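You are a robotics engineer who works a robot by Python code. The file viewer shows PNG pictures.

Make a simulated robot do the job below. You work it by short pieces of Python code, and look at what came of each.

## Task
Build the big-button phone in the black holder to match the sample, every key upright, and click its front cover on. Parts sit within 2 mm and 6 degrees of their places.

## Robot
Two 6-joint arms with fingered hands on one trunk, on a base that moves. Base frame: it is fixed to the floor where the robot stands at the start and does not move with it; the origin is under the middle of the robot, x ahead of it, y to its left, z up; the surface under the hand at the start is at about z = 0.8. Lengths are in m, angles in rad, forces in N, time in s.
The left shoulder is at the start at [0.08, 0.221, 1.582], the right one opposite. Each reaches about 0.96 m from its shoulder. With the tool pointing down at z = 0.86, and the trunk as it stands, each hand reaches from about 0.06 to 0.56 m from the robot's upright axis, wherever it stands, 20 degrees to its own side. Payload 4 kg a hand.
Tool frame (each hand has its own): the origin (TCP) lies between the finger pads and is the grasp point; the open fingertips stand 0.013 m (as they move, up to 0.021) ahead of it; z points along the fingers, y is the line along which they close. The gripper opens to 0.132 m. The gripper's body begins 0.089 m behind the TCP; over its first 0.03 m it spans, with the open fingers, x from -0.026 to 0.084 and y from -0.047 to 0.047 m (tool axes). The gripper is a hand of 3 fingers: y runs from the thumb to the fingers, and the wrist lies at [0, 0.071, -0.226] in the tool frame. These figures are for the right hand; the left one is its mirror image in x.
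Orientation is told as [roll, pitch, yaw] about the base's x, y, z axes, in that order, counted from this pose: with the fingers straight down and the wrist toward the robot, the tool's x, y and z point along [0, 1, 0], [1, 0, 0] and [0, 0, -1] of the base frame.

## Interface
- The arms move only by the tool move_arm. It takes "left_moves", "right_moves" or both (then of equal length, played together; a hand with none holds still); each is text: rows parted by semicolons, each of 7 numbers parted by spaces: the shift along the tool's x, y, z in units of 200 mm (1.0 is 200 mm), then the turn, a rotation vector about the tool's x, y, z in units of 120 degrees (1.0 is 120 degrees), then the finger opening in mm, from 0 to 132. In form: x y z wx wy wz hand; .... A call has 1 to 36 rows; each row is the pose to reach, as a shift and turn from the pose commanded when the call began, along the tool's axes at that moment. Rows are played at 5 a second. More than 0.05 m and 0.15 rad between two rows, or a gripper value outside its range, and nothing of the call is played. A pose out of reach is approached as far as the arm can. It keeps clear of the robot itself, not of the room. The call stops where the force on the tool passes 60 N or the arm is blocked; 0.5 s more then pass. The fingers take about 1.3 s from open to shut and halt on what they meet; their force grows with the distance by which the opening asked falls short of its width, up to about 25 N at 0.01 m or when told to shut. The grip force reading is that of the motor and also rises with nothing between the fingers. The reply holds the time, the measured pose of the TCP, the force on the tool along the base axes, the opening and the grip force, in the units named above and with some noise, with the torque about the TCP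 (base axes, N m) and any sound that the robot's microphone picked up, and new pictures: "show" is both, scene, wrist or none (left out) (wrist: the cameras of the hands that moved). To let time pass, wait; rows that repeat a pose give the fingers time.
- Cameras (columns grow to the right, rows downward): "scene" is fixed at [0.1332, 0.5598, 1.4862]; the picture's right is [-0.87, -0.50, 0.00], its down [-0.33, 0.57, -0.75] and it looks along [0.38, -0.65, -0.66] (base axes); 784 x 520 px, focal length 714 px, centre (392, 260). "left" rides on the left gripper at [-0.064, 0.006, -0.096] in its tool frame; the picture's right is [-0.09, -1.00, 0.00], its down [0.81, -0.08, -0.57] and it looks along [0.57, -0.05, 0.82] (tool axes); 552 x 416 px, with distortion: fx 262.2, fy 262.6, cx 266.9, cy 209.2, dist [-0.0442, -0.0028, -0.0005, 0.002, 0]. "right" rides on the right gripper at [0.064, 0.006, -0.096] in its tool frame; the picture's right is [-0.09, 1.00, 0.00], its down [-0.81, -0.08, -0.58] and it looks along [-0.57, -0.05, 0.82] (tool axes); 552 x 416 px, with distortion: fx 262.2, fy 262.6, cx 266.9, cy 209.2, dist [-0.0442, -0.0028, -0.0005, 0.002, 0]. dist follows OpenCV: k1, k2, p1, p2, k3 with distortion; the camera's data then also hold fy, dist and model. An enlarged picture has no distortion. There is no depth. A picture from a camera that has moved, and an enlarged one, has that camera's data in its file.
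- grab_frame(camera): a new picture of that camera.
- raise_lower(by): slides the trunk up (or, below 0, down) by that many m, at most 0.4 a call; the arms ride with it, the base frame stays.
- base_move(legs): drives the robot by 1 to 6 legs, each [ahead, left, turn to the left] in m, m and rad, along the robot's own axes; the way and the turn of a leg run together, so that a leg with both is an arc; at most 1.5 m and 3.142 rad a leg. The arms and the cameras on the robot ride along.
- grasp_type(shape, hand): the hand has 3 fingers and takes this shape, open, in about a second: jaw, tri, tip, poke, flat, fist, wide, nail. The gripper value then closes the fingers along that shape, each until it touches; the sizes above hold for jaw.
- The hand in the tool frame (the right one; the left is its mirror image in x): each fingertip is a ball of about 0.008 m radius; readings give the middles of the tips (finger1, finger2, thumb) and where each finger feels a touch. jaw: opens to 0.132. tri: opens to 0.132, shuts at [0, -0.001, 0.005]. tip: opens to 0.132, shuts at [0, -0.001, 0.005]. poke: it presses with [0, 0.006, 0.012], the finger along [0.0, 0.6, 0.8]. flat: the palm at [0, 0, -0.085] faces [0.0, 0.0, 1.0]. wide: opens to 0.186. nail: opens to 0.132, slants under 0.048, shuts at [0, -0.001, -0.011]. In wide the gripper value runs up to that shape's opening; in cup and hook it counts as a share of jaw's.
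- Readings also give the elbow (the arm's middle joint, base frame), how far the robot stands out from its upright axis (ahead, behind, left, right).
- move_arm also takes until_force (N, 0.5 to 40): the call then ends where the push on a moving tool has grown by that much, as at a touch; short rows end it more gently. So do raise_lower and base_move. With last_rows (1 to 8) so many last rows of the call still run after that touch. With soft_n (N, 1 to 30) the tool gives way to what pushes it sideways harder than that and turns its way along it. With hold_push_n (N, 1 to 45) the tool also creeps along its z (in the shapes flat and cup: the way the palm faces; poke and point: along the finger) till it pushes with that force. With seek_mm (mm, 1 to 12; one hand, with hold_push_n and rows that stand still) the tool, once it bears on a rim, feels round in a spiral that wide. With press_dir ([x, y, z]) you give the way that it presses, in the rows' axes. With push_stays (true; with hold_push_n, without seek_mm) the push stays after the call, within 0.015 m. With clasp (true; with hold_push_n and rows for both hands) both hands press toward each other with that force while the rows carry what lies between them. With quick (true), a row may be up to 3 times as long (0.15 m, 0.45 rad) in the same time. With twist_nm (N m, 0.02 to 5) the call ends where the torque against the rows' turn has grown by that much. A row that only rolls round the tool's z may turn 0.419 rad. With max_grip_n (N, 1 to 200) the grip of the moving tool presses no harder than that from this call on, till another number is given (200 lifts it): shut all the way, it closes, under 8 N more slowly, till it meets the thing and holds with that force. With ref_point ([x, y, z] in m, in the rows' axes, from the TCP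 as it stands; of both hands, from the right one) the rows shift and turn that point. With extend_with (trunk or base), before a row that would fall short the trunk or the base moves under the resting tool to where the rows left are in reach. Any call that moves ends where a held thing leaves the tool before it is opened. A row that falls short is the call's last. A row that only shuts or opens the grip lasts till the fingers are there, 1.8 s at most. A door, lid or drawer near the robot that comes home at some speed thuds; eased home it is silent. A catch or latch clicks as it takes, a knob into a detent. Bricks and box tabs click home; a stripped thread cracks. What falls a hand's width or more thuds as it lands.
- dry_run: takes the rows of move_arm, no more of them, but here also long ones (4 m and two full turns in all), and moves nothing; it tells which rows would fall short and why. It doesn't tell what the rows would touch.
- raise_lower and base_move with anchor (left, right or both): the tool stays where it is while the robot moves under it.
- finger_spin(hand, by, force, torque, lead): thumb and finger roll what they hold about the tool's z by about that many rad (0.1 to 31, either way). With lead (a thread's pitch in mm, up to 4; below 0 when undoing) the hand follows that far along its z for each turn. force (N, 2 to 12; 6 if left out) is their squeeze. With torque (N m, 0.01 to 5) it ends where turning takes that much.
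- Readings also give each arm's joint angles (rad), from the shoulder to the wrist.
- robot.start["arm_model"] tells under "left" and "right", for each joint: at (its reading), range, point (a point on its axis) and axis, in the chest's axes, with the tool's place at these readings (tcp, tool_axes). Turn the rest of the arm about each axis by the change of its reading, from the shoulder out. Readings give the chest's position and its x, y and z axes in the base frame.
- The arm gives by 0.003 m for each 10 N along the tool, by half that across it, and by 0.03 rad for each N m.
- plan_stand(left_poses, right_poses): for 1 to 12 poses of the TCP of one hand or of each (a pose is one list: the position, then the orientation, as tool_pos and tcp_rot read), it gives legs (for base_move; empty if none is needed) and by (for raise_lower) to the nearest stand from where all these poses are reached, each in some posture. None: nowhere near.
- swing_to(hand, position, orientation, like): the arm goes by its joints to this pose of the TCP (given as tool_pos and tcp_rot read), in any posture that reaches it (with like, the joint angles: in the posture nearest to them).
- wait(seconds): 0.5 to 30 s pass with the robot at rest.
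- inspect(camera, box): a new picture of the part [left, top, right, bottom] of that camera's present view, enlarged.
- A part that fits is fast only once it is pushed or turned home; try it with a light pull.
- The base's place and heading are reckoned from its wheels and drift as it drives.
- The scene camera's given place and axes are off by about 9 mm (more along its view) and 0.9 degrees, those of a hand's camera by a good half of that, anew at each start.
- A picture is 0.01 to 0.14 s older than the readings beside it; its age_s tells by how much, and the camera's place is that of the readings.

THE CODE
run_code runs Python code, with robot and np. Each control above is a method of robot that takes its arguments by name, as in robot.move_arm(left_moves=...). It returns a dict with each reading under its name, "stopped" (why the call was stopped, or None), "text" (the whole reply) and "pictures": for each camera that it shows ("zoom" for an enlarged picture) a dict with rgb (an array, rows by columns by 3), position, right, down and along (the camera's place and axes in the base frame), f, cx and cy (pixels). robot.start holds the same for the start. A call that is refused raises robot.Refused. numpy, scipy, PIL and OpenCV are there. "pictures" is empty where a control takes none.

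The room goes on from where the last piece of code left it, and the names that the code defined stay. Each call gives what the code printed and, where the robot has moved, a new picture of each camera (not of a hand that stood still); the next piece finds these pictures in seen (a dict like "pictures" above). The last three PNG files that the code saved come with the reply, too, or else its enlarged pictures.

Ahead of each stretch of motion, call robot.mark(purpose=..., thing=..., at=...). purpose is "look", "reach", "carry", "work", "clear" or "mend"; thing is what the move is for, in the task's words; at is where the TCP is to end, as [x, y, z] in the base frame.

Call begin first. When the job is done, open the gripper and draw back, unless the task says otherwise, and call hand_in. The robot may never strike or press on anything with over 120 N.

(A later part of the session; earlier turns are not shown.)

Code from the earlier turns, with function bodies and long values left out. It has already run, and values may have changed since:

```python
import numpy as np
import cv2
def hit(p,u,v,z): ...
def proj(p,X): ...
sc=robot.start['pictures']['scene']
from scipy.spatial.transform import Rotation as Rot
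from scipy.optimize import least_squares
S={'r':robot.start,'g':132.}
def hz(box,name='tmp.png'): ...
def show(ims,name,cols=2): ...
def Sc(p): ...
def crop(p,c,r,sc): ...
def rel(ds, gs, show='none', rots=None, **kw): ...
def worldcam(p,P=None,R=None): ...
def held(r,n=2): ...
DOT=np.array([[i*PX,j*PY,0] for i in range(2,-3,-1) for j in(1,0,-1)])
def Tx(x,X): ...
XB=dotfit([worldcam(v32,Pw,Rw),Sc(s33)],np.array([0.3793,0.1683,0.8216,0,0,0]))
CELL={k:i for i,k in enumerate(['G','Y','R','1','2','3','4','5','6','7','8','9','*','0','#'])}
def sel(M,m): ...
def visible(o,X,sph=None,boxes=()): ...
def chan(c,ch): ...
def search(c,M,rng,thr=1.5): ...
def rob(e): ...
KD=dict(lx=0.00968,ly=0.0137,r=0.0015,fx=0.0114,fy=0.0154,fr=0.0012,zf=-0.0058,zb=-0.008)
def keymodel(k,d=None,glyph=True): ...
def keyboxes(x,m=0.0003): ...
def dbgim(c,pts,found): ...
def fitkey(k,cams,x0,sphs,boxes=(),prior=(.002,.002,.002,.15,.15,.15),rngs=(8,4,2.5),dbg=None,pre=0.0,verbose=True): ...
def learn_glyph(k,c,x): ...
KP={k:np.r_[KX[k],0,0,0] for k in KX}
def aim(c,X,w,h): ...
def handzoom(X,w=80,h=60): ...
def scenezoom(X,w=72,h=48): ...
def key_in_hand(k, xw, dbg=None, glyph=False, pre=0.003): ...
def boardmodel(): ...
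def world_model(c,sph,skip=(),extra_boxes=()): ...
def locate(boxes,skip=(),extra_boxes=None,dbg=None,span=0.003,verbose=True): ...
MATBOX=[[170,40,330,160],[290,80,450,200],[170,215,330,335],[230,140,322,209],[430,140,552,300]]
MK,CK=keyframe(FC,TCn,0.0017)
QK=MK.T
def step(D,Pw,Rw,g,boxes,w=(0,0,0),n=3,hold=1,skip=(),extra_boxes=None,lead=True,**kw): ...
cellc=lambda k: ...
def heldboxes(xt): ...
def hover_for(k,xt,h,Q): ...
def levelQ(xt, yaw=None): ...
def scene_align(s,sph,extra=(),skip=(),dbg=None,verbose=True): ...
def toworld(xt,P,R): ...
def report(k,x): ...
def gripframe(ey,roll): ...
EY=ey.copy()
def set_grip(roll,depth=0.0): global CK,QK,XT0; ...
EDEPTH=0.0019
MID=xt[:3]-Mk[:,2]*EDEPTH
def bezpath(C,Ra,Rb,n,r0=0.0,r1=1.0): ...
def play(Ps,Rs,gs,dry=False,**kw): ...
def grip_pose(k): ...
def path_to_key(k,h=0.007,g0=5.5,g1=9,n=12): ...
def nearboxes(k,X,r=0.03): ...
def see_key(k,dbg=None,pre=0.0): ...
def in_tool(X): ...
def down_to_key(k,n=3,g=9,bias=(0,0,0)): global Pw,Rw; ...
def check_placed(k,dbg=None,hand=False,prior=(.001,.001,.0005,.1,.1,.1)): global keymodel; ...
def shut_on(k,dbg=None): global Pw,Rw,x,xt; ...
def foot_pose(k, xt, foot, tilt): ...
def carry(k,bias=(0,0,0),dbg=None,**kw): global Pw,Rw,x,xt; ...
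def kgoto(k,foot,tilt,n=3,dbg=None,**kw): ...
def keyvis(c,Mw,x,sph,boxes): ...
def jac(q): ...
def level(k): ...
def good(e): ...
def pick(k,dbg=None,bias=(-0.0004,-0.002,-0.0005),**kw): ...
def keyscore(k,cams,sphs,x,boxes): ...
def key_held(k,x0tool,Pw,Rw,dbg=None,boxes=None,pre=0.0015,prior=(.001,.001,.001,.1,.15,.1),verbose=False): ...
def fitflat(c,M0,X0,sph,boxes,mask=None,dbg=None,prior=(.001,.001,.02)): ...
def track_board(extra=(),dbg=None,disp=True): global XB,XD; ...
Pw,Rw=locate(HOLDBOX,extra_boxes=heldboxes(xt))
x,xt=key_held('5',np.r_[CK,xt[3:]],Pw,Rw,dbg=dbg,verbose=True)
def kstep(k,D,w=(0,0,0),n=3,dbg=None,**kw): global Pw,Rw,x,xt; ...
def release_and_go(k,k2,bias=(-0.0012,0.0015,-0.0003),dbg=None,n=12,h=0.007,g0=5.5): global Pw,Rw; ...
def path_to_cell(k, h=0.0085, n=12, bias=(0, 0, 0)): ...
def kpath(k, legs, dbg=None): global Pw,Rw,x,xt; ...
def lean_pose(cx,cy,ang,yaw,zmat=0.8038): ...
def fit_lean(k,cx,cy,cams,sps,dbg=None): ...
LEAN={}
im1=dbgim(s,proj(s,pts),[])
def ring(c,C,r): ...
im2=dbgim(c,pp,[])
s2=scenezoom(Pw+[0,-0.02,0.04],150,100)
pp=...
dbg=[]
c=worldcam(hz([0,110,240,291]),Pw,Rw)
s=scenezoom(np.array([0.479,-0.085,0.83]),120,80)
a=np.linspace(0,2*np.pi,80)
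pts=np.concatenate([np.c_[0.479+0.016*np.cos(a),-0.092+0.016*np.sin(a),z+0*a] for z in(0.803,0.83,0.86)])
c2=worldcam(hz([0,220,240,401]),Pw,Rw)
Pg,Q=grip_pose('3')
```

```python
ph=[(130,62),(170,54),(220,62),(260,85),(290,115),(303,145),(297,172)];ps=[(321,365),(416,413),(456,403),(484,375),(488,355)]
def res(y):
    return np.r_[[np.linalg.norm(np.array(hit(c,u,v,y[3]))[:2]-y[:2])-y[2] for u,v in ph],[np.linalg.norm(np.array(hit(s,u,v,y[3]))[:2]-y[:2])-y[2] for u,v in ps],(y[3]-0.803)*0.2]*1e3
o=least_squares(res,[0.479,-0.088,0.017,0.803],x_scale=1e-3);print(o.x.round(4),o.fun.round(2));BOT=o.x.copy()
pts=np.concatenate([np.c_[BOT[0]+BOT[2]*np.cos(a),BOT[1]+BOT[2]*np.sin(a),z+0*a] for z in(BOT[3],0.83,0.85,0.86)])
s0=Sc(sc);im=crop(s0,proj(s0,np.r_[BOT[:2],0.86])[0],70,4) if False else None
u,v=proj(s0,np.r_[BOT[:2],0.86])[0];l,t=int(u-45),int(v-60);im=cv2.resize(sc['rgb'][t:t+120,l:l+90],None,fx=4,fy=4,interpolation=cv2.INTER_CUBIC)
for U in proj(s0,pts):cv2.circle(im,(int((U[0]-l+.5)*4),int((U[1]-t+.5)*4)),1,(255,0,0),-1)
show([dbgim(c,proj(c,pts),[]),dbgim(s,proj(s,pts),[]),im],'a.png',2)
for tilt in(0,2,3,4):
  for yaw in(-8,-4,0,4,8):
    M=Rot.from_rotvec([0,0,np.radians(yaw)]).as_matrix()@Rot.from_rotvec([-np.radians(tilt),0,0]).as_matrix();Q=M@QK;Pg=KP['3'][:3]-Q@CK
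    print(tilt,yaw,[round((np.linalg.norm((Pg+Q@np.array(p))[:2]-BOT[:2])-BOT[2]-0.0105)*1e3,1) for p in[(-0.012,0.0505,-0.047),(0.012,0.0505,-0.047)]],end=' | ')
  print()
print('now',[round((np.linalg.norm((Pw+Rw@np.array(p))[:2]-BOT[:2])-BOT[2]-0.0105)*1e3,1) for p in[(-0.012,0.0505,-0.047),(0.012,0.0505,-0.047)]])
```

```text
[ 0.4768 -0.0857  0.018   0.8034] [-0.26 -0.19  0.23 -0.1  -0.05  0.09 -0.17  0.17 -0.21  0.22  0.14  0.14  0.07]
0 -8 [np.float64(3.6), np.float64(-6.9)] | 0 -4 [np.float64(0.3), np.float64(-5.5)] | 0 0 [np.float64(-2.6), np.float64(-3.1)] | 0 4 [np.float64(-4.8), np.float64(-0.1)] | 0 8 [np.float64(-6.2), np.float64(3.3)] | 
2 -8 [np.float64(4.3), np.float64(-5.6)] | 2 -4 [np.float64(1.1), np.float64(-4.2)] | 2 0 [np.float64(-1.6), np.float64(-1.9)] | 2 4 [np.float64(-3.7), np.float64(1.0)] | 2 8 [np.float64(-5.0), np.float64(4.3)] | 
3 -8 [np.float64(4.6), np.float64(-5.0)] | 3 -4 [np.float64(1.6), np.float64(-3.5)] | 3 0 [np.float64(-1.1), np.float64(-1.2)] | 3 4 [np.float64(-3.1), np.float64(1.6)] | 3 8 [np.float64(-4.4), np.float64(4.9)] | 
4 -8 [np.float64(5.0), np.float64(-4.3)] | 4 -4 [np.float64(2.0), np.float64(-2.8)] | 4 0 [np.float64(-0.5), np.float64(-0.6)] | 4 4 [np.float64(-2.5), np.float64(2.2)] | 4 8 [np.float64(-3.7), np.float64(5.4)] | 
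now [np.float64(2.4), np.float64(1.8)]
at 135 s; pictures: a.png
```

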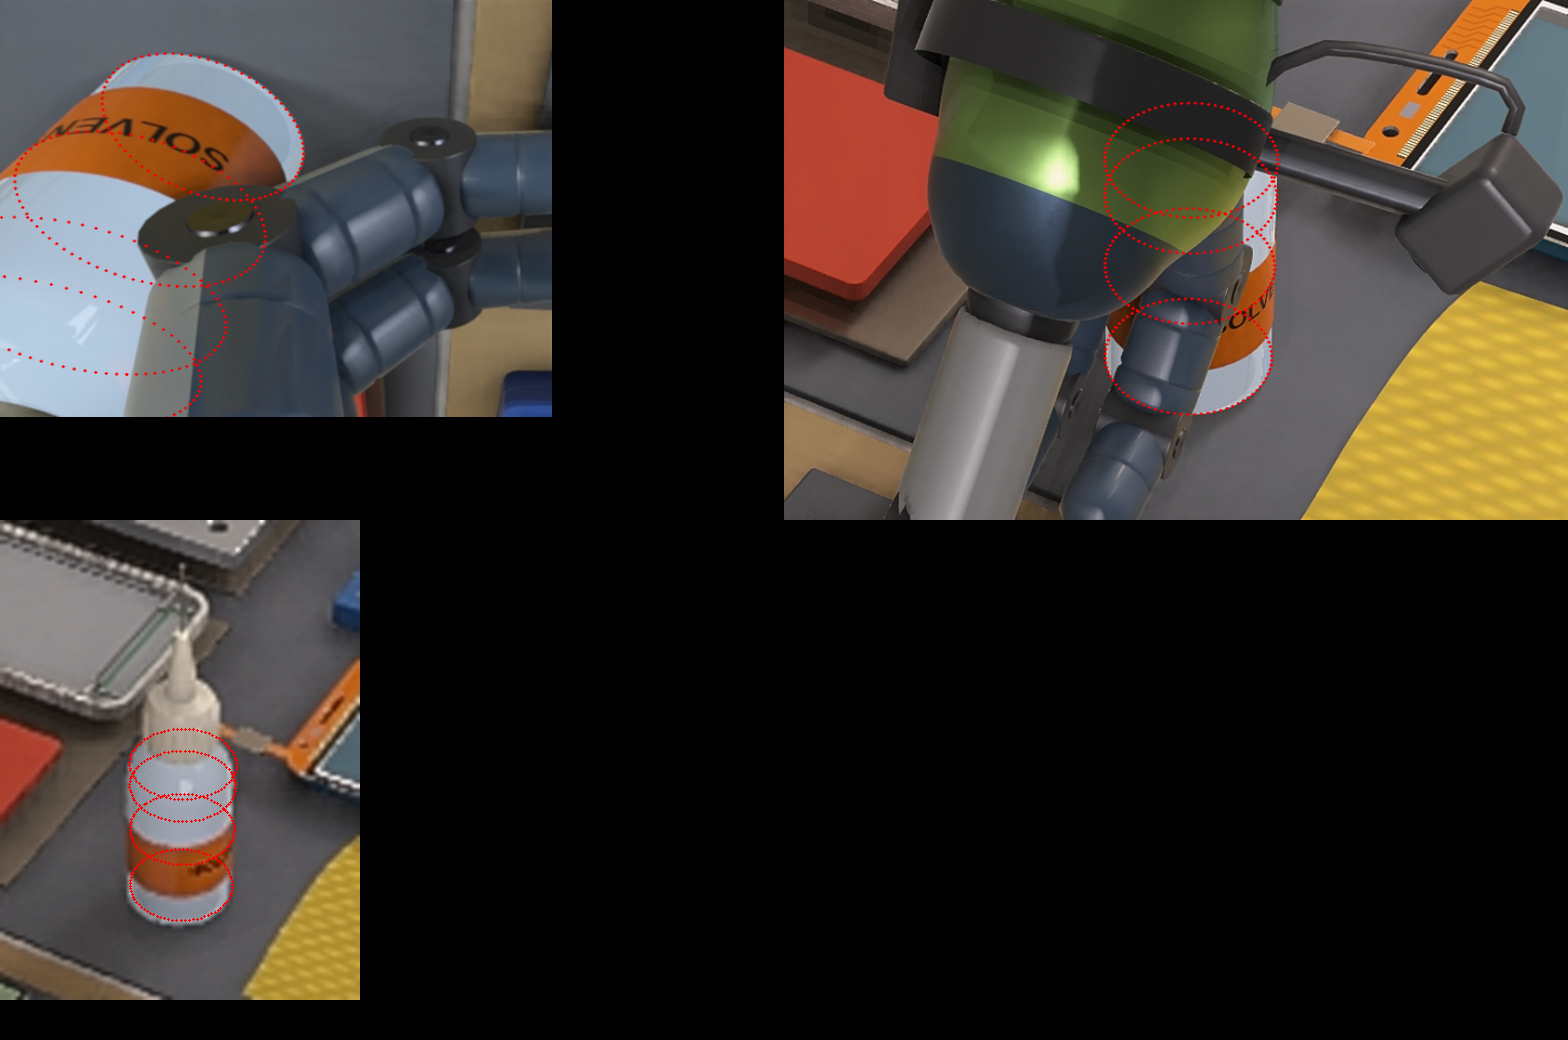

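```python
level('3');print(S['r']['left_fingertips'])
GRIP={}
def grip_pose(k):
    X=KP[k];G_=GRIP.get(k,{});M=Rot.from_rotvec(X[3:]).as_matrix()
    if 'Q' in G_:Q=G_['Q']
    else:Q=Rot.from_rotvec(G_.get('w',np.zeros(3))).as_matrix()@M@QK
    pin=X[:3]-M[:,2]*(EDEPTH+0.0002)     # the middle of the pinch stays where it is
    return pin-Q@MID+G_.get('d',np.zeros(3)),Q
print(grip_pose('8')[0]-(KP['8'][:3]-QK@CK))
GRIP['3']=dict(w=np.radians([-3,0,0]),d=np.array([0,0.0026,0.0003]))
def bottle():return [round(float(np.linalg.norm((Pw+Rw@np.array(p))[:2]-BOT[:2])-BOT[2]-0.0105)*1e3,1) for p in[(-0.012,0.0511,-0.047),(0.012,0.0511,-0.047)]]
e=down_to_key('3',g=12.5,bias=np.array([0,0.0003,0.0035]));print(bottle())
c=worldcam(hz([0,110,240,291]),Pw,Rw)
show([dbgim(c,proj(c,pts),[]),scenezoom(KP['3'][:3],45,30),hz([228,150,320,219])],'a.png',2)
```

```text
[[-0.0116, 0.0118, -0.0117], [0.0119, 0.0133, -0.0112], [-0.0001, -0.0135, -0.0121]]
[0. 0. 0.]
t 135.4 stop None pos [0.4709, -0.003, 0.8139] rot [0.109, 0.092, -1.427] F [-0.3, 0.8, 0.0] w 0.012 gf 0.3 q [-0.698, 0.449, 0.0, 0.696, -0.572, -1.712, -0.607] chest 1.5299
  tips [[-0.0111, 0.0139, -0.0108], [0.0118, 0.0146, -0.0108], [0.0001, -0.0151, -0.0121]] touch None []
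  loc n [393, 136, 212] inl 0.81 d [-0.39 -0.31  1.3 ] [-2.3 -1.3 -4. ] sd [0.03 0.02 0.05]
  asked [ 0.45 -2.62 -4.96] [-51.1   3.4  -0. ] got [ 0.38 -2.23 -4.27] [-51.5   2.4  -0.5]
  hand - grip pose [-0.08  0.69  4.18] [-0.  -0.1 -0. ]
[1.4, 1.3]
at 135 s; pictures: scene, left, tmp.png, a.png
```

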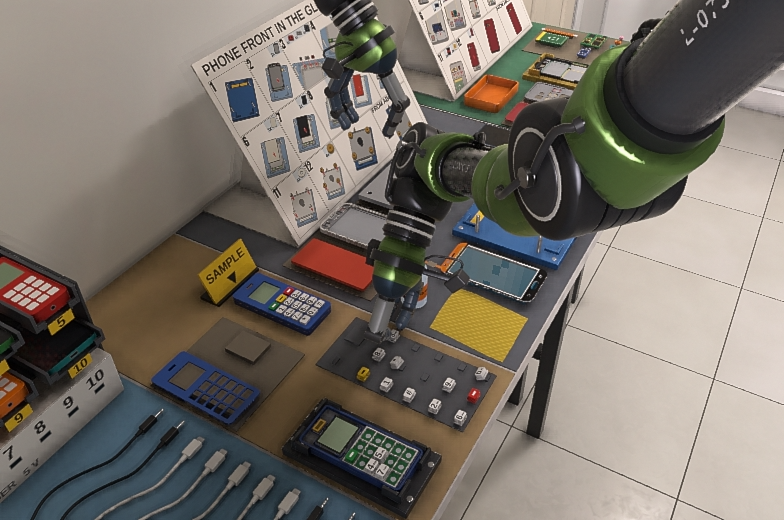

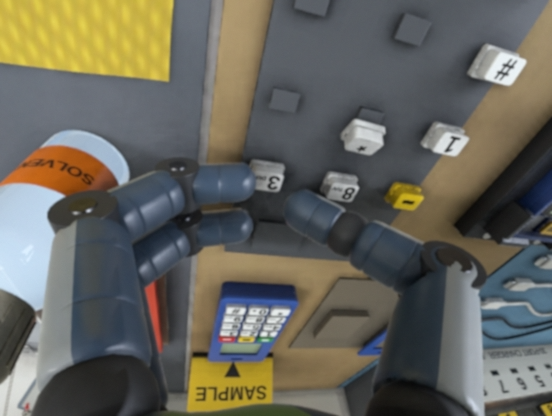

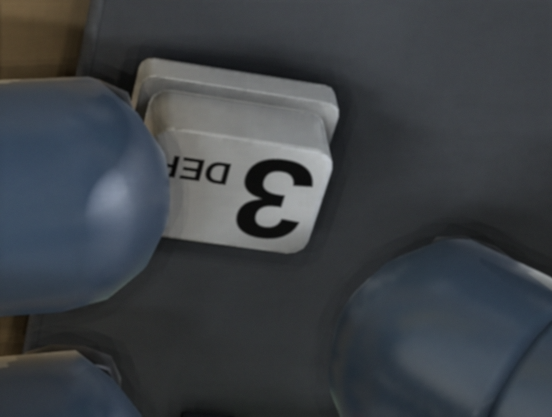

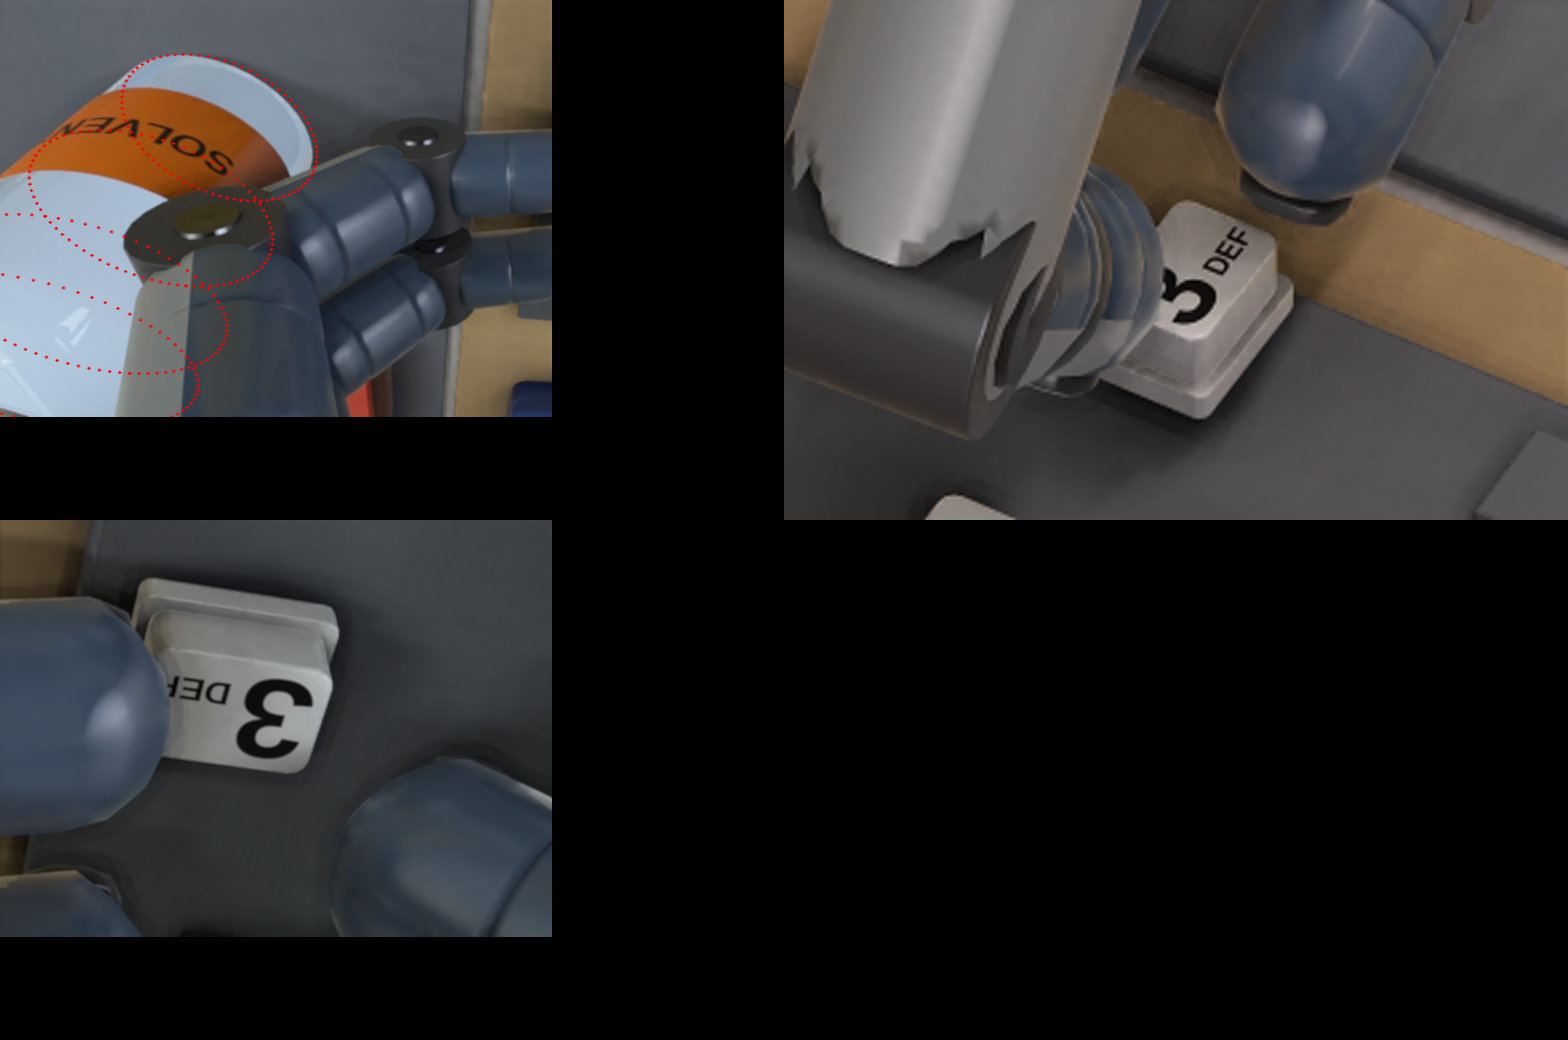

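```python
e=down_to_key('3',g=12.5,n=2,bias=np.array([0,0.0001,0.0002]));print(bottle())
c=worldcam(hz([0,110,240,291]),Pw,Rw)
show([dbgim(c,proj(c,pts),[]),scenezoom(KP['3'][:3],45,30),hz([228,150,320,219])],'a.png',2)
```

```text
t 136.1 stop None pos [0.4733, -0.003, 0.8109] rot [0.109, 0.092, -1.427] F [-0.2, 0.9, 0.3] w 0.012 gf 0.1 q [-0.698, 0.461, 0.0, 0.661, -0.571, -1.695, -0.595] chest 1.5299
  tips [[-0.0111, 0.0139, -0.0108], [0.0118, 0.0146, -0.0108], [0.0001, -0.0151, -0.0121]] touch None []
  loc n [362, 137, 232] inl 0.76 d [-2.33 -0.56  0.89] [-3.4 -2.6 -4.6] sd [0.03 0.02 0.05]
  asked [ 0.08 -0.59 -3.98] [0.3 1.  0.4] got [ 0.46 -0.25 -3.4 ] [-1.1 -1.3 -0.6]
  hand - grip pose [0.38 0.43 0.78] [-0.1 -0.1 -0.1]
[1.1, 1.2]
at 136 s; pictures: scene, left, tmp.png, a.png
```

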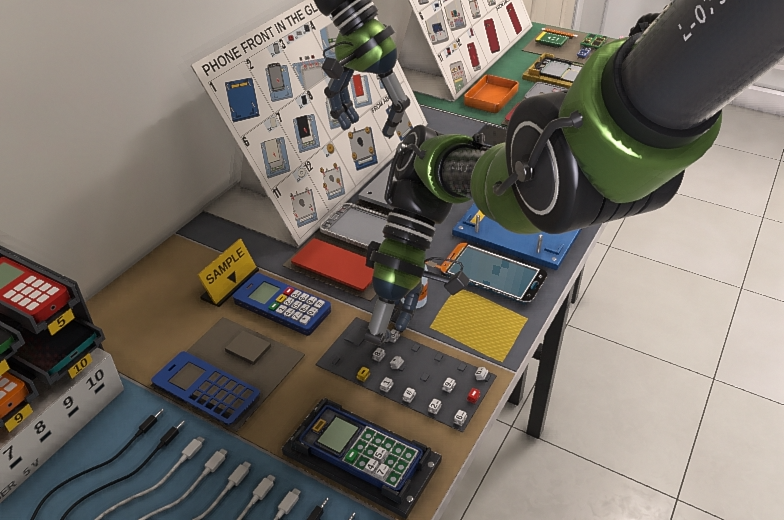

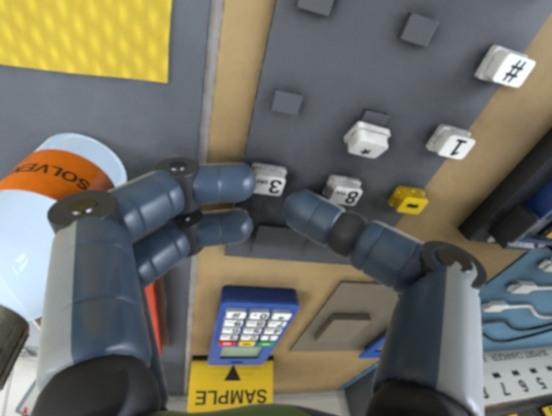

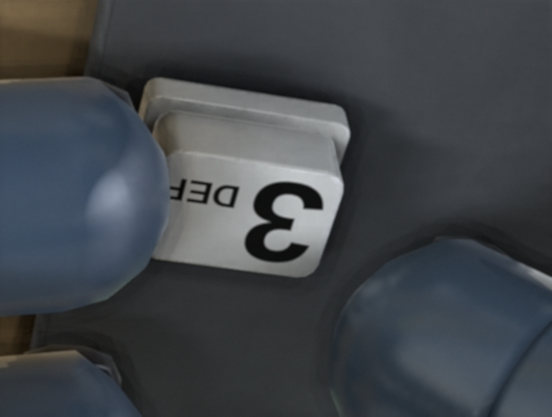

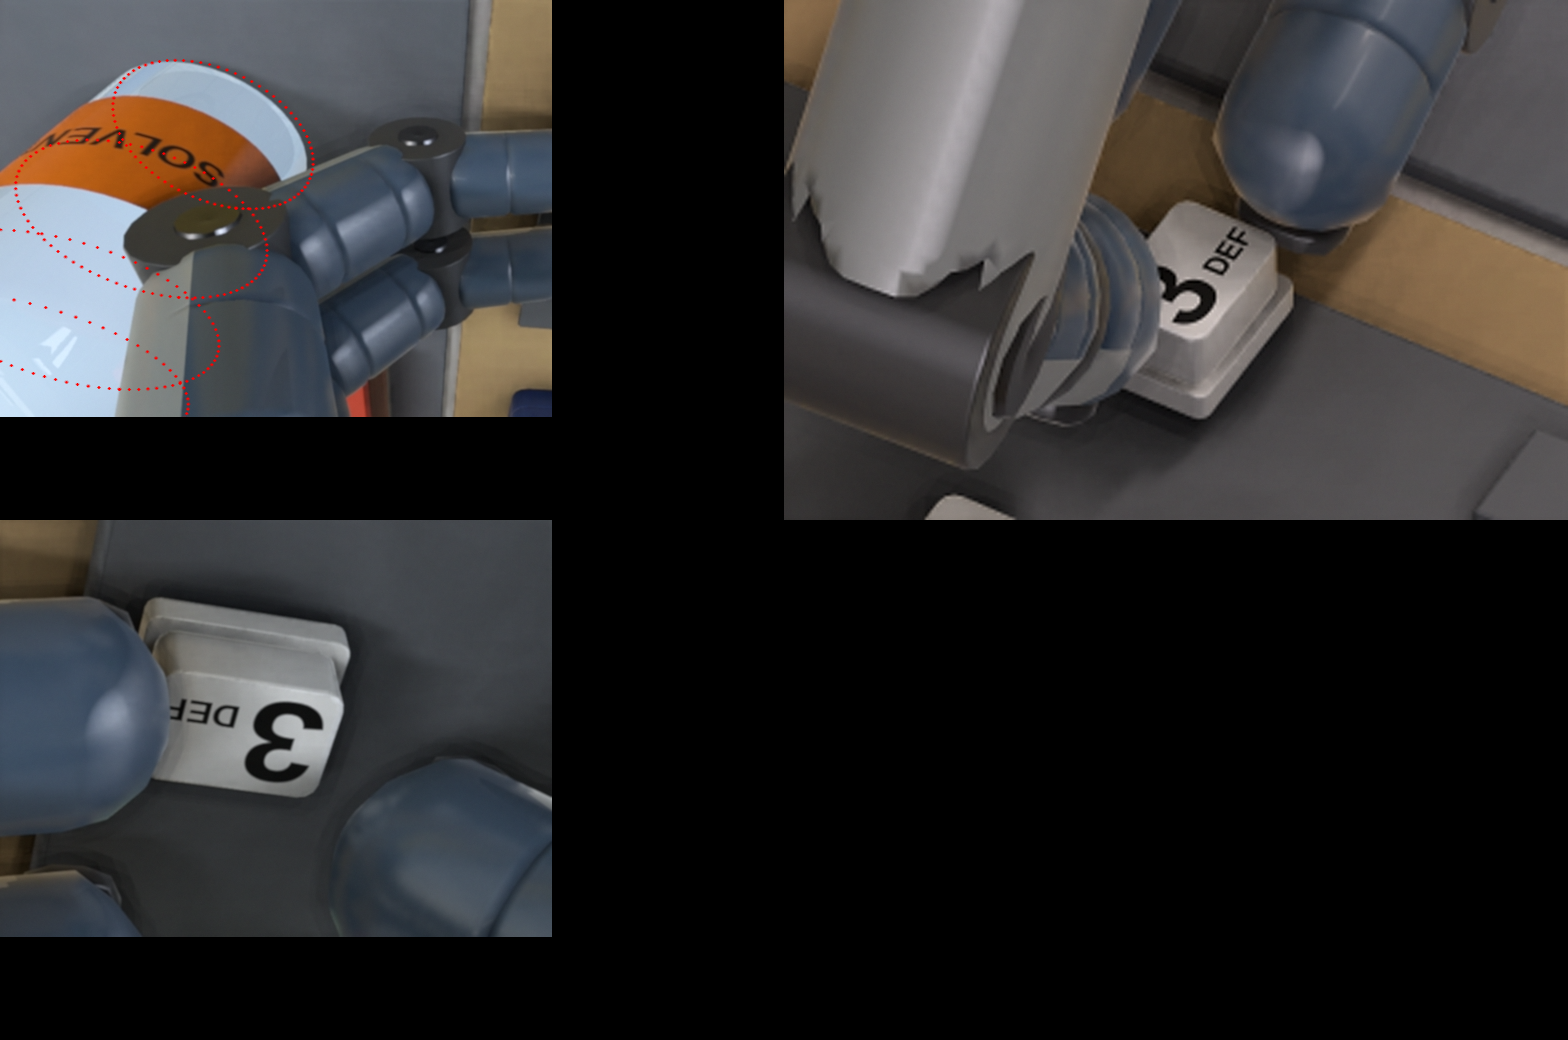

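```python
e=down_to_key('3',g=12.5,n=1,bias=np.array([0.0001,0.0001,0.0]));print(bottle())
dbg=[]
def shut_on(k,dbg=None):
    global Pw,Rw,x,xt
    r=rel([(0,0,0)],[0],max_grip_n=3);X=KP[k];t=in_tool(X);t[1]=CK[1];X=toworld(t,Pw,Rw)
    Pw,Rw=locate(MATBOX,skip=[k],extra_boxes=lambda P,R:keyboxes(X,0.002))
    x,xt=key_held(k,t,Pw,Rw,dbg=dbg)
    ok=held(r) and np.linalg.norm(xt[:3]-t[:3])<0.002 and np.linalg.norm(x[3:]-X[3:])<0.12
    print('  held',held(r),'ok',ok);return ok
if -0.0008<e[2]<0.0004:
    shut_on('3',dbg);show(dbg,'a.png',2)
```

```text
t 136.6 stop None pos [0.472, -0.0043, 0.8092] rot [0.101, 0.09, -1.428] F [-0.5, 0.1, 0.1] w 0.012 gf 0.1 q [-0.696, 0.468, 0.0, 0.649, -0.565, -1.688, -0.597] chest 1.5299
  tips [[-0.0111, 0.0139, -0.0108], [0.0118, 0.0146, -0.0108], [0.0001, -0.0151, -0.0121]] touch None []
  loc n [341, 139, 249] inl 0.76 d [-1.35  0.12  1.62] [-3.5 -4.1 -4.8] sd [0.03 0.02 0.05]
  asked [-0.28 -0.33 -0.78] [1.4 2.3 1. ] got [-0.32 -0.63 -0.98] [-3.2  6.1 -0.5]
  hand - grip pose [ 0.06 -0.19 -0.2 ] [-0.3  0.2 -0.1]
[0.7, 0.7]
t 137.6 stop None pos [0.4719, -0.004, 0.8094] rot [0.099, 0.09, -1.428] F [-0.5, 0.9, 1.8] w 0.0016 gf 3.2 q [-0.696, 0.468, 0.0, 0.649, -0.565, -1.689, -0.599] chest 1.5299
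  tips [[-0.0123, 0.0103, -0.0097], [0.0126, 0.0068, -0.0107], [0.001, -0.011, -0.0114]] touch [[-0.0068, 0.0059, -0.0023], None, [-0.0042, -0.0076, -0.002]] []
  loc n [346, 241] inl 0.80 d [-1.54 -0.02  1.71] [-3.9 -5.1 -6.7] sd [0.04 0.04 0.08]
  key 3 n [105, 88] inl 0.53 pos [ 0.464  -0.0039  0.8146] deg [-0.6  0.6 -1.4] sd [0.02 0.01 0.02] [0.3 0.2 0.2]
  in tool [-5.92 -1.28 -4.03]
  held True ok True
at 138 s; pictures: scene, left, tmp.png, a.png
```

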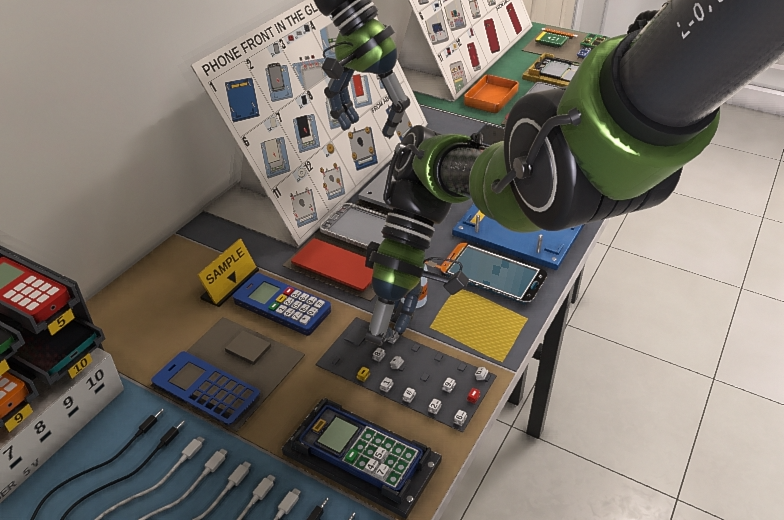

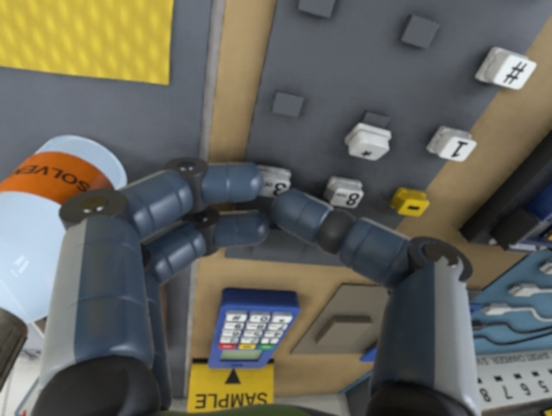

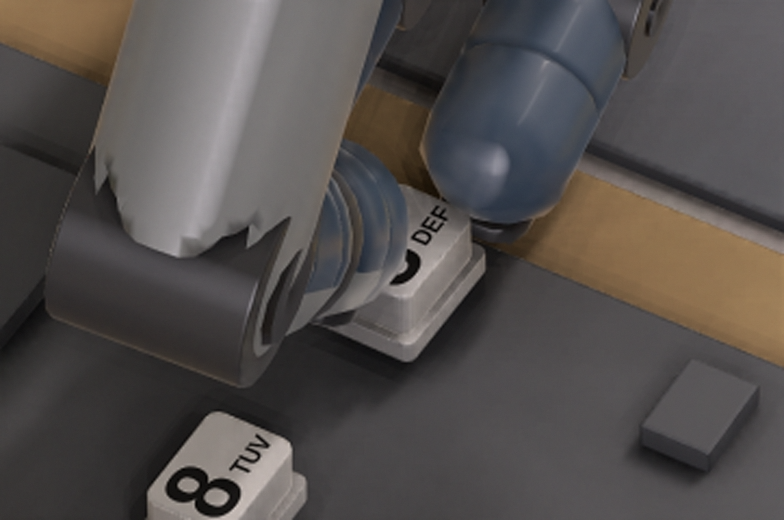

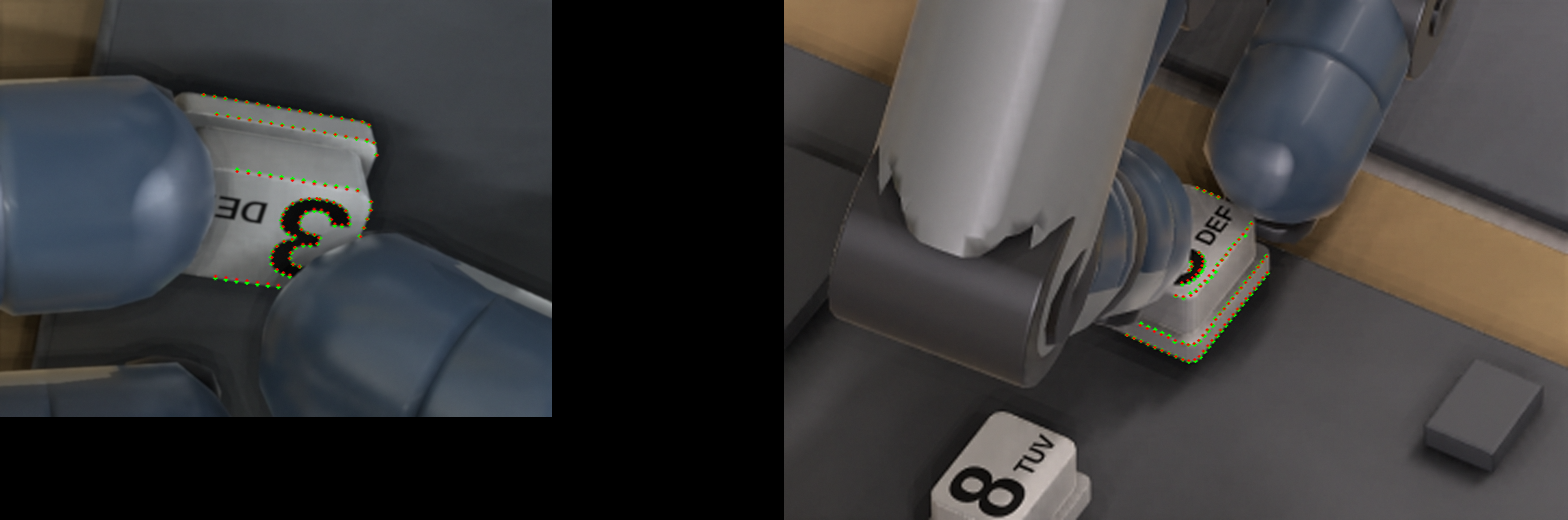

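```python
TILT=np.radians([-2.2,-1.0,0]);OFF=np.array([0.0,-0.0003,0])
def path_to_cell(k,h=0.0085,n=12,bias=(0,0,0),tilt=None,away=0.0):
    Mk=Rot.from_rotvec(xt[3:]).as_matrix();roll=np.arcsin(Mk[:,2]@gripframe(EY,0)[:,0])
    xs=np.r_[xt[0],-0.0018,xt[2],Rot.from_matrix(gripframe(EY,roll)).as_rotvec()]
    Ph,Q=foot_pose(k,xs,OFF+[0,0,h],TILT if tilt is None else tilt);Ph=Ph+bias;dy=Ph[1]-Pw[1]
    C=[Pw,Pw+[0,away,0.026],np.r_[Pw[:2]+[0,0.005+away],0.852],np.r_[Ph[:2]-[0,0.2*dy],0.858],Ph+[0,0,0.016],Ph]
    Ps,Rs=bezpath(C,Rw,Q,n,0.2,0.85);return Ps+[Ph],Rs+[Q],[0]*(n+1)
dbg=[]
print(carry('3',bias=(0.0004,-0.0014,-0.0005),dbg=dbg,away=0.005))
s=scenezoom(np.r_[BOT[:2],0.85],180,120);dbg.append(dbgim(s,proj(s,pts),[]))
show(dbg,'a.png',2)
```

```text
every row is in reach
t 141.0 stop None pos [0.3989, 0.1501, 0.8331] rot [0.129, 0.11, -1.411] F [0.5, 0.0, -0.1] w 0.0016 gf 2.8 q [-0.511, -0.052, 0.0, 1.424, -0.702, -1.801, -0.867] chest 1.5303
  held True [[-0.0066, 0.0056, -0.0022], None, [-0.0043, -0.0071, -0.0018]]
  loc n [206, 36, 184, 64, 608] inl 0.91 d [-1.94  0.34  0.9 ] [-3.   1.3 -1.8] sd [0.01 0.01 0.02]
  err [-2.53  0.58 -0.08] [7.3 6.2 8.7]
  key 3 n [104, 67] inl 0.65 pos [0.3903 0.1499 0.8378] deg [ 0.6  2.1 -0.5] sd [0.02 0.01 0.02] [0.3 0.1 0.2]
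  in tool [-6.15 -0.87 -4.54]
  foot - cell [-2.66 -1.82  8.34] deg [ 0.7  2.  -0.7]
True
at 141 s; pictures: scene, left, tmp.png, a.png
```

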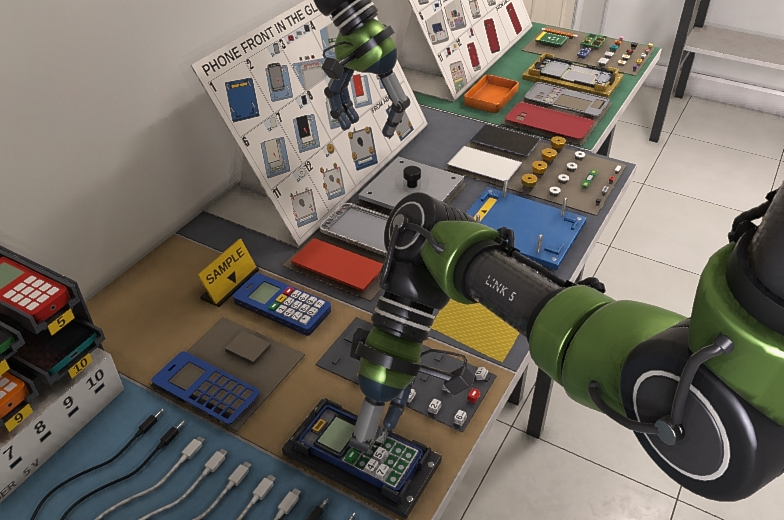

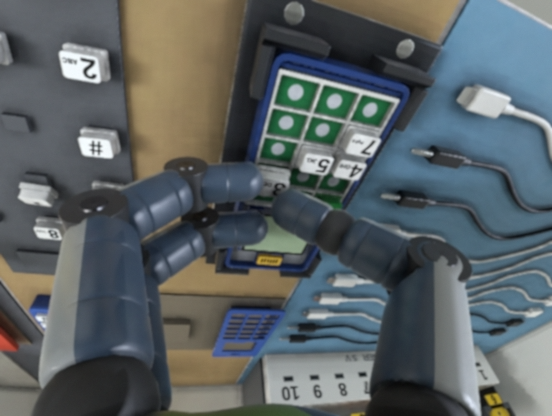

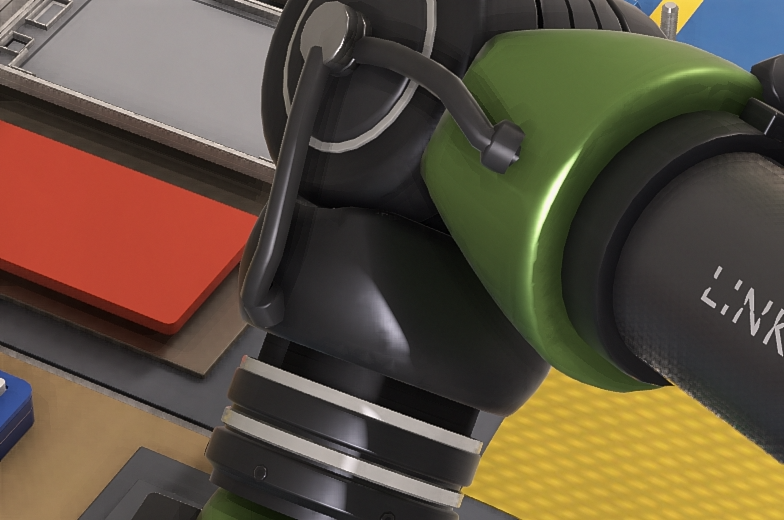

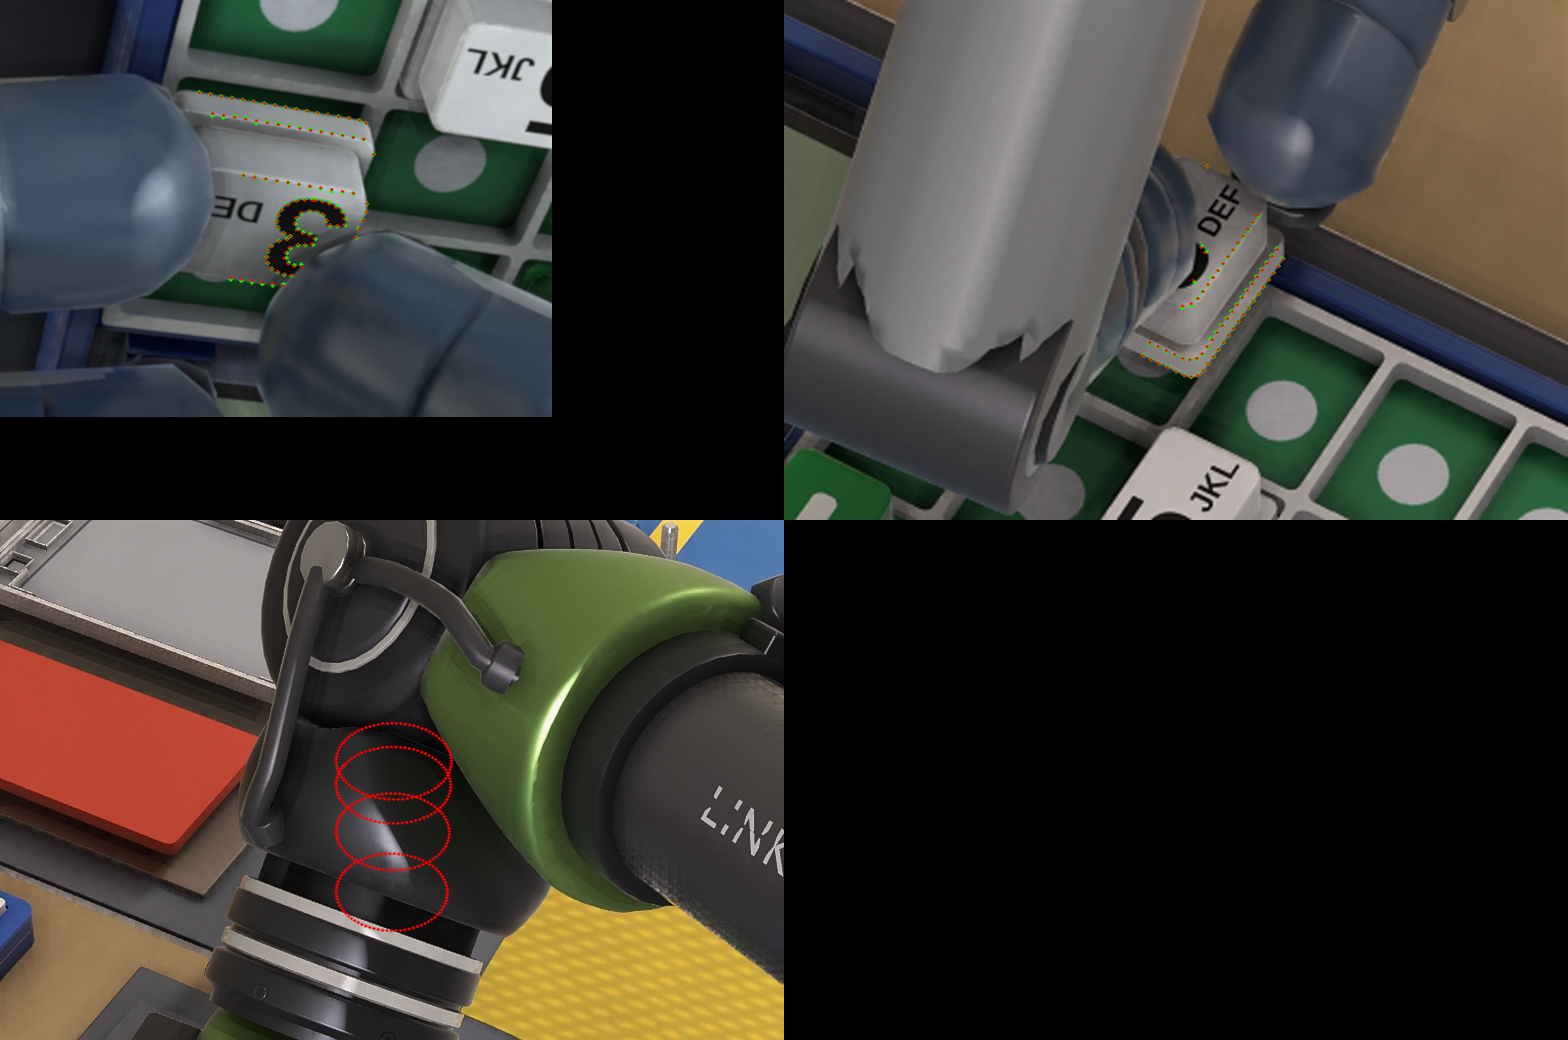

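```python
def inside(e):
    Mk=Rot.from_rotvec(x[3:]).as_matrix();zs=[e[2]+(Mk@[sx*0.0057,sy*0.0078,0])[2] for sx in(-1,1) for sy in(-1,1)]
    print('  corners z',(np.array(zs)*1e3).round(1));return max(zs)<0.0023 and abs(e[0])<0.0008 and abs(e[1])<0.0008
def insert(k,tilt=(-1.5,-0.5,0),z1=0.0038,z2=0.0015,dbg=None,y1=-0.0003,y2=-0.0001):
    e=Tx(x,[0,0,KD['zb']])-Tx(XB,DOT[CELL[k]])
    e=kgoto(k,[0.15*e[0],y1+0.15*e[1],z1],np.radians(tilt),dbg=None)
    if inside(e):return True
    if e[2]<0.0027 or np.abs(e[:2]).max()>0.0015:return False
    w=(Rot.from_rotvec(np.radians(tilt))*Rot.from_rotvec(XB[3:])*Rot.from_rotvec(x[3:]).inv()).as_rotvec()
    w=np.where(np.abs(w)>np.radians([2.5,2.5,1.2]),w,0)
    e=kstep(k,np.array([0.15*e[0],y2+0.15*e[1],z2])-e,w,n=3,dbg=dbg);return inside(e)
dbg=[];print(insert('3',dbg=dbg))
if dbg:show(dbg,'a.png',2)
```

```text
t 142.1 stop None pos [0.4011, 0.1499, 0.83] rot [0.167, 0.062, -1.398] F [0.5, -0.3, -0.4] w 0.0013 gf 2.9 q [-0.496, -0.079, 0.0, 1.449, -0.682, -1.749, -0.836] chest 1.5303
  tips [[-0.0123, 0.0103, -0.0097], [0.0126, 0.0068, -0.0107], [-0.0003, -0.0103, -0.0113]] touch [[-0.0071, 0.0065, -0.0031], None, [-0.0053, -0.0071, -0.0027]] []
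  board moved [-0.04  0.   -0.  ] n 296 inl 1.00
  loc n [183, 30, 159, 79, 623] inl 0.91 d [-1.15  1.04  0.29] [-2.6  0.2 -3.3] sd [0.01 0.01 0.01]
  asked [ 2.07  1.49 -4.27] got [ 2.99  0.5  -3.71]
  by the old grip:  foot - cell [ 0.58 -1.55  4.34] deg [-1.7 -0.7 -0.2]
  key 3 n [102, 47] inl 0.58 pos [0.3935 0.151  0.8335] deg [-4.3 -0.6 -0.6] sd [0.03 0.02 0.04] [0.4 0.1 0.2]
  in tool [-5.78 -1.35 -4.15]
  foot - cell [ 0.91 -1.33  4.06] deg [-4.2 -0.7 -0.7]
  corners z [4.6 3.4 4.7 3.5]
t 143.0 stop None pos [0.4004, 0.1511, 0.8271] rot [0.175, 0.106, -1.398] F [-1.0, -0.3, -0.5] w 0.0013 gf 3.2 q [-0.52, -0.063, 0.0, 1.414, -0.71, -1.77, -0.813] chest 1.5303
  tips [[-0.0124, 0.0108, -0.0116], [0.0126, 0.0068, -0.0107], [-0.0003, -0.0103, -0.0113]] touch [[-0.0075, 0.0058, -0.003], None, [-0.0049, -0.0078, -0.0009]] []
  board moved [-0.15  0.   -0.63] n 303 inl 1.00
  loc n [171, 36, 145, 38, 604] inl 0.91 d [-1.54  0.69  0.86] [-5.2  4.4 -0.1] sd [0.01 0.01 0.01]
  asked [-0.78  0.81 -2.54] got [-1.09  0.84 -2.33]
  by the old grip:  foot - cell [-0.03 -0.3   1.74] deg [-1.8 -0.5 -0.6]
  key 3 n [88, 34] inl 0.66 pos [0.3918 0.1519 0.8318] deg [-4.  -1.5 -1.2] sd [0.03 0.02 0.04] [0.3 0.2 0.2]
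  in tool [-6.19 -1.7  -4.82]
  foot - cell [-0.43 -0.4   2.38] deg [-4.  -1.6 -1.4]
  corners z [2.8 1.7 3.1 2. ]
False
at 143 s; pictures: scene, left, tmp.png, a.png
```

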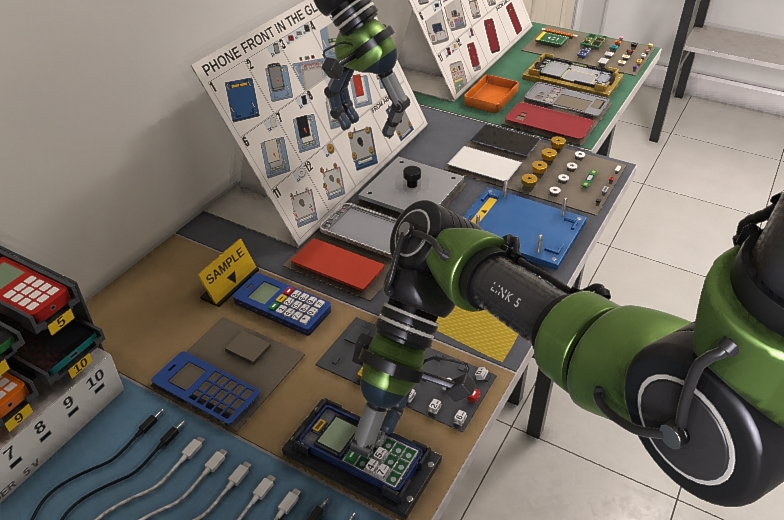

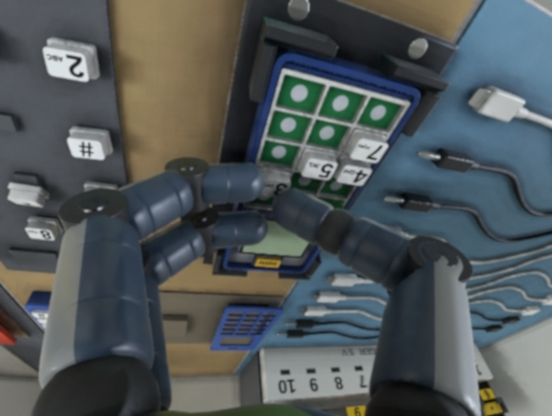

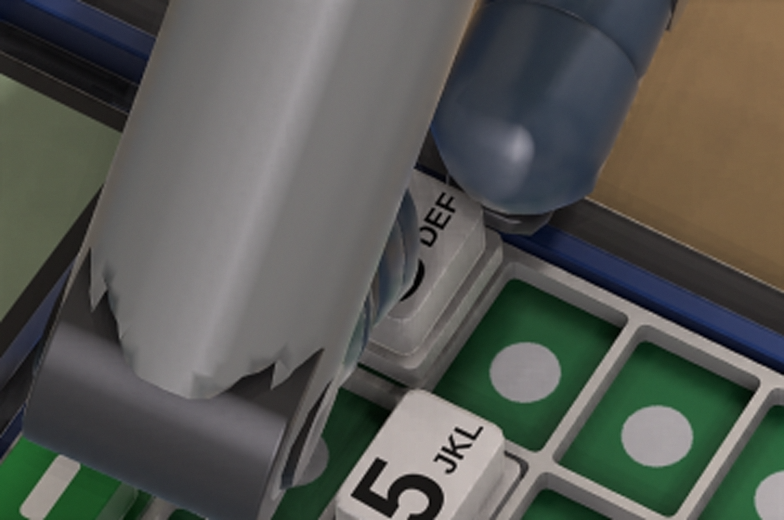

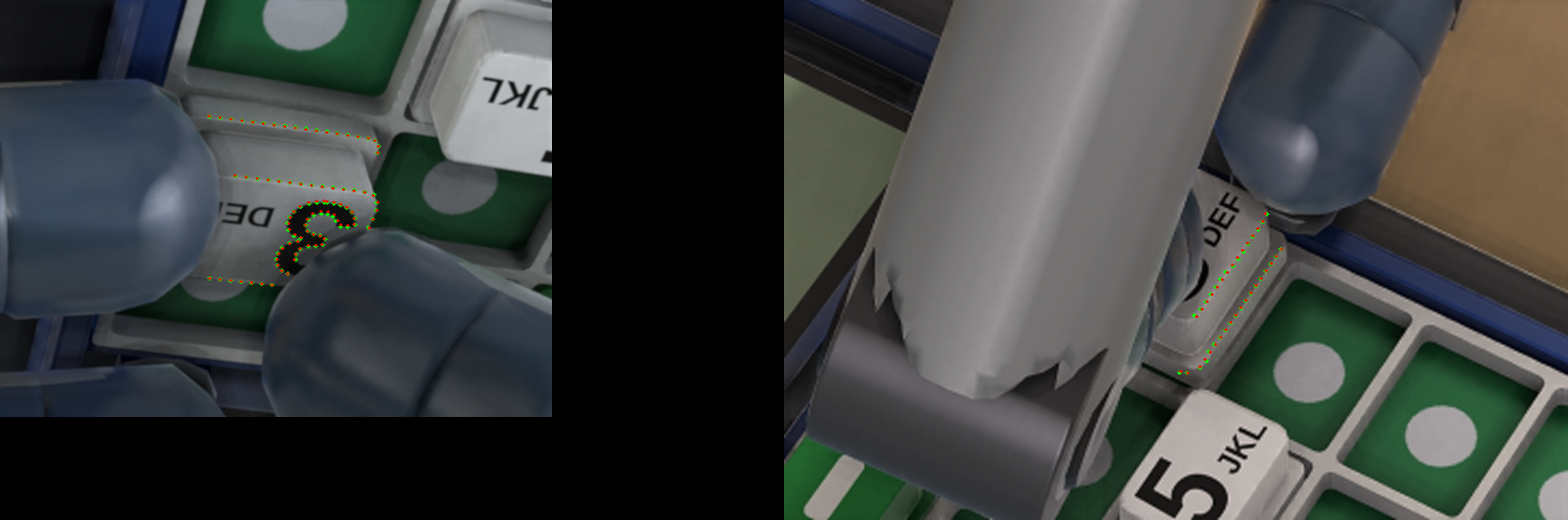

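```python
dbg=[]
e=kstep('3',[0.0002,0.0007,-0.0002],n=2,lead=False,dbg=dbg);print(inside(e))
show(dbg,'a.png',2)
```

```text
t 143.8 stop None pos [0.3998, 0.1514, 0.8265] rot [0.174, 0.106, -1.398] F [-0.3, 0.3, -0.2] w 0.0013 gf 3.1 q [-0.517, -0.063, 0.0, 1.412, -0.71, -1.768, -0.815] chest 1.5303
  tips [[-0.0119, 0.0107, -0.0099], [0.0126, 0.0068, -0.0107], [-0.0003, -0.0103, -0.0113]] touch [[-0.0066, 0.0055, -0.0021], None, [-0.0045, -0.0076, -0.0015]] []
  board moved [-0.43  0.   -0.95] n 301 inl 1.00
  loc n [173, 37, 144, 39, 597] inl 0.89 d [-0.98  0.99  0.77] [-4.7  2.4 -2. ] sd [0.01 0.01 0.01]
  asked [ 0.2  0.7 -0.2] got [-0.04  0.6  -0.69]
  by the old grip:  foot - cell [-0.02  0.22  1.69] deg [-3.9 -1.7 -1.4]
  key 3 n [84, 30] inl 0.61 pos [0.392  0.1526 0.8308] deg [-3.2 -1.3 -1.2] sd [0.03 0.03 0.05] [0.6 0.2 0.4]
  in tool [-5.97 -1.75 -4.46]
  foot - cell [0.2  0.47 1.36] deg [-3.1 -1.4 -1.3]
  corners z [1.7 0.8 1.9 1.1]
True
at 144 s; pictures: scene, tmp.png, a.png
```

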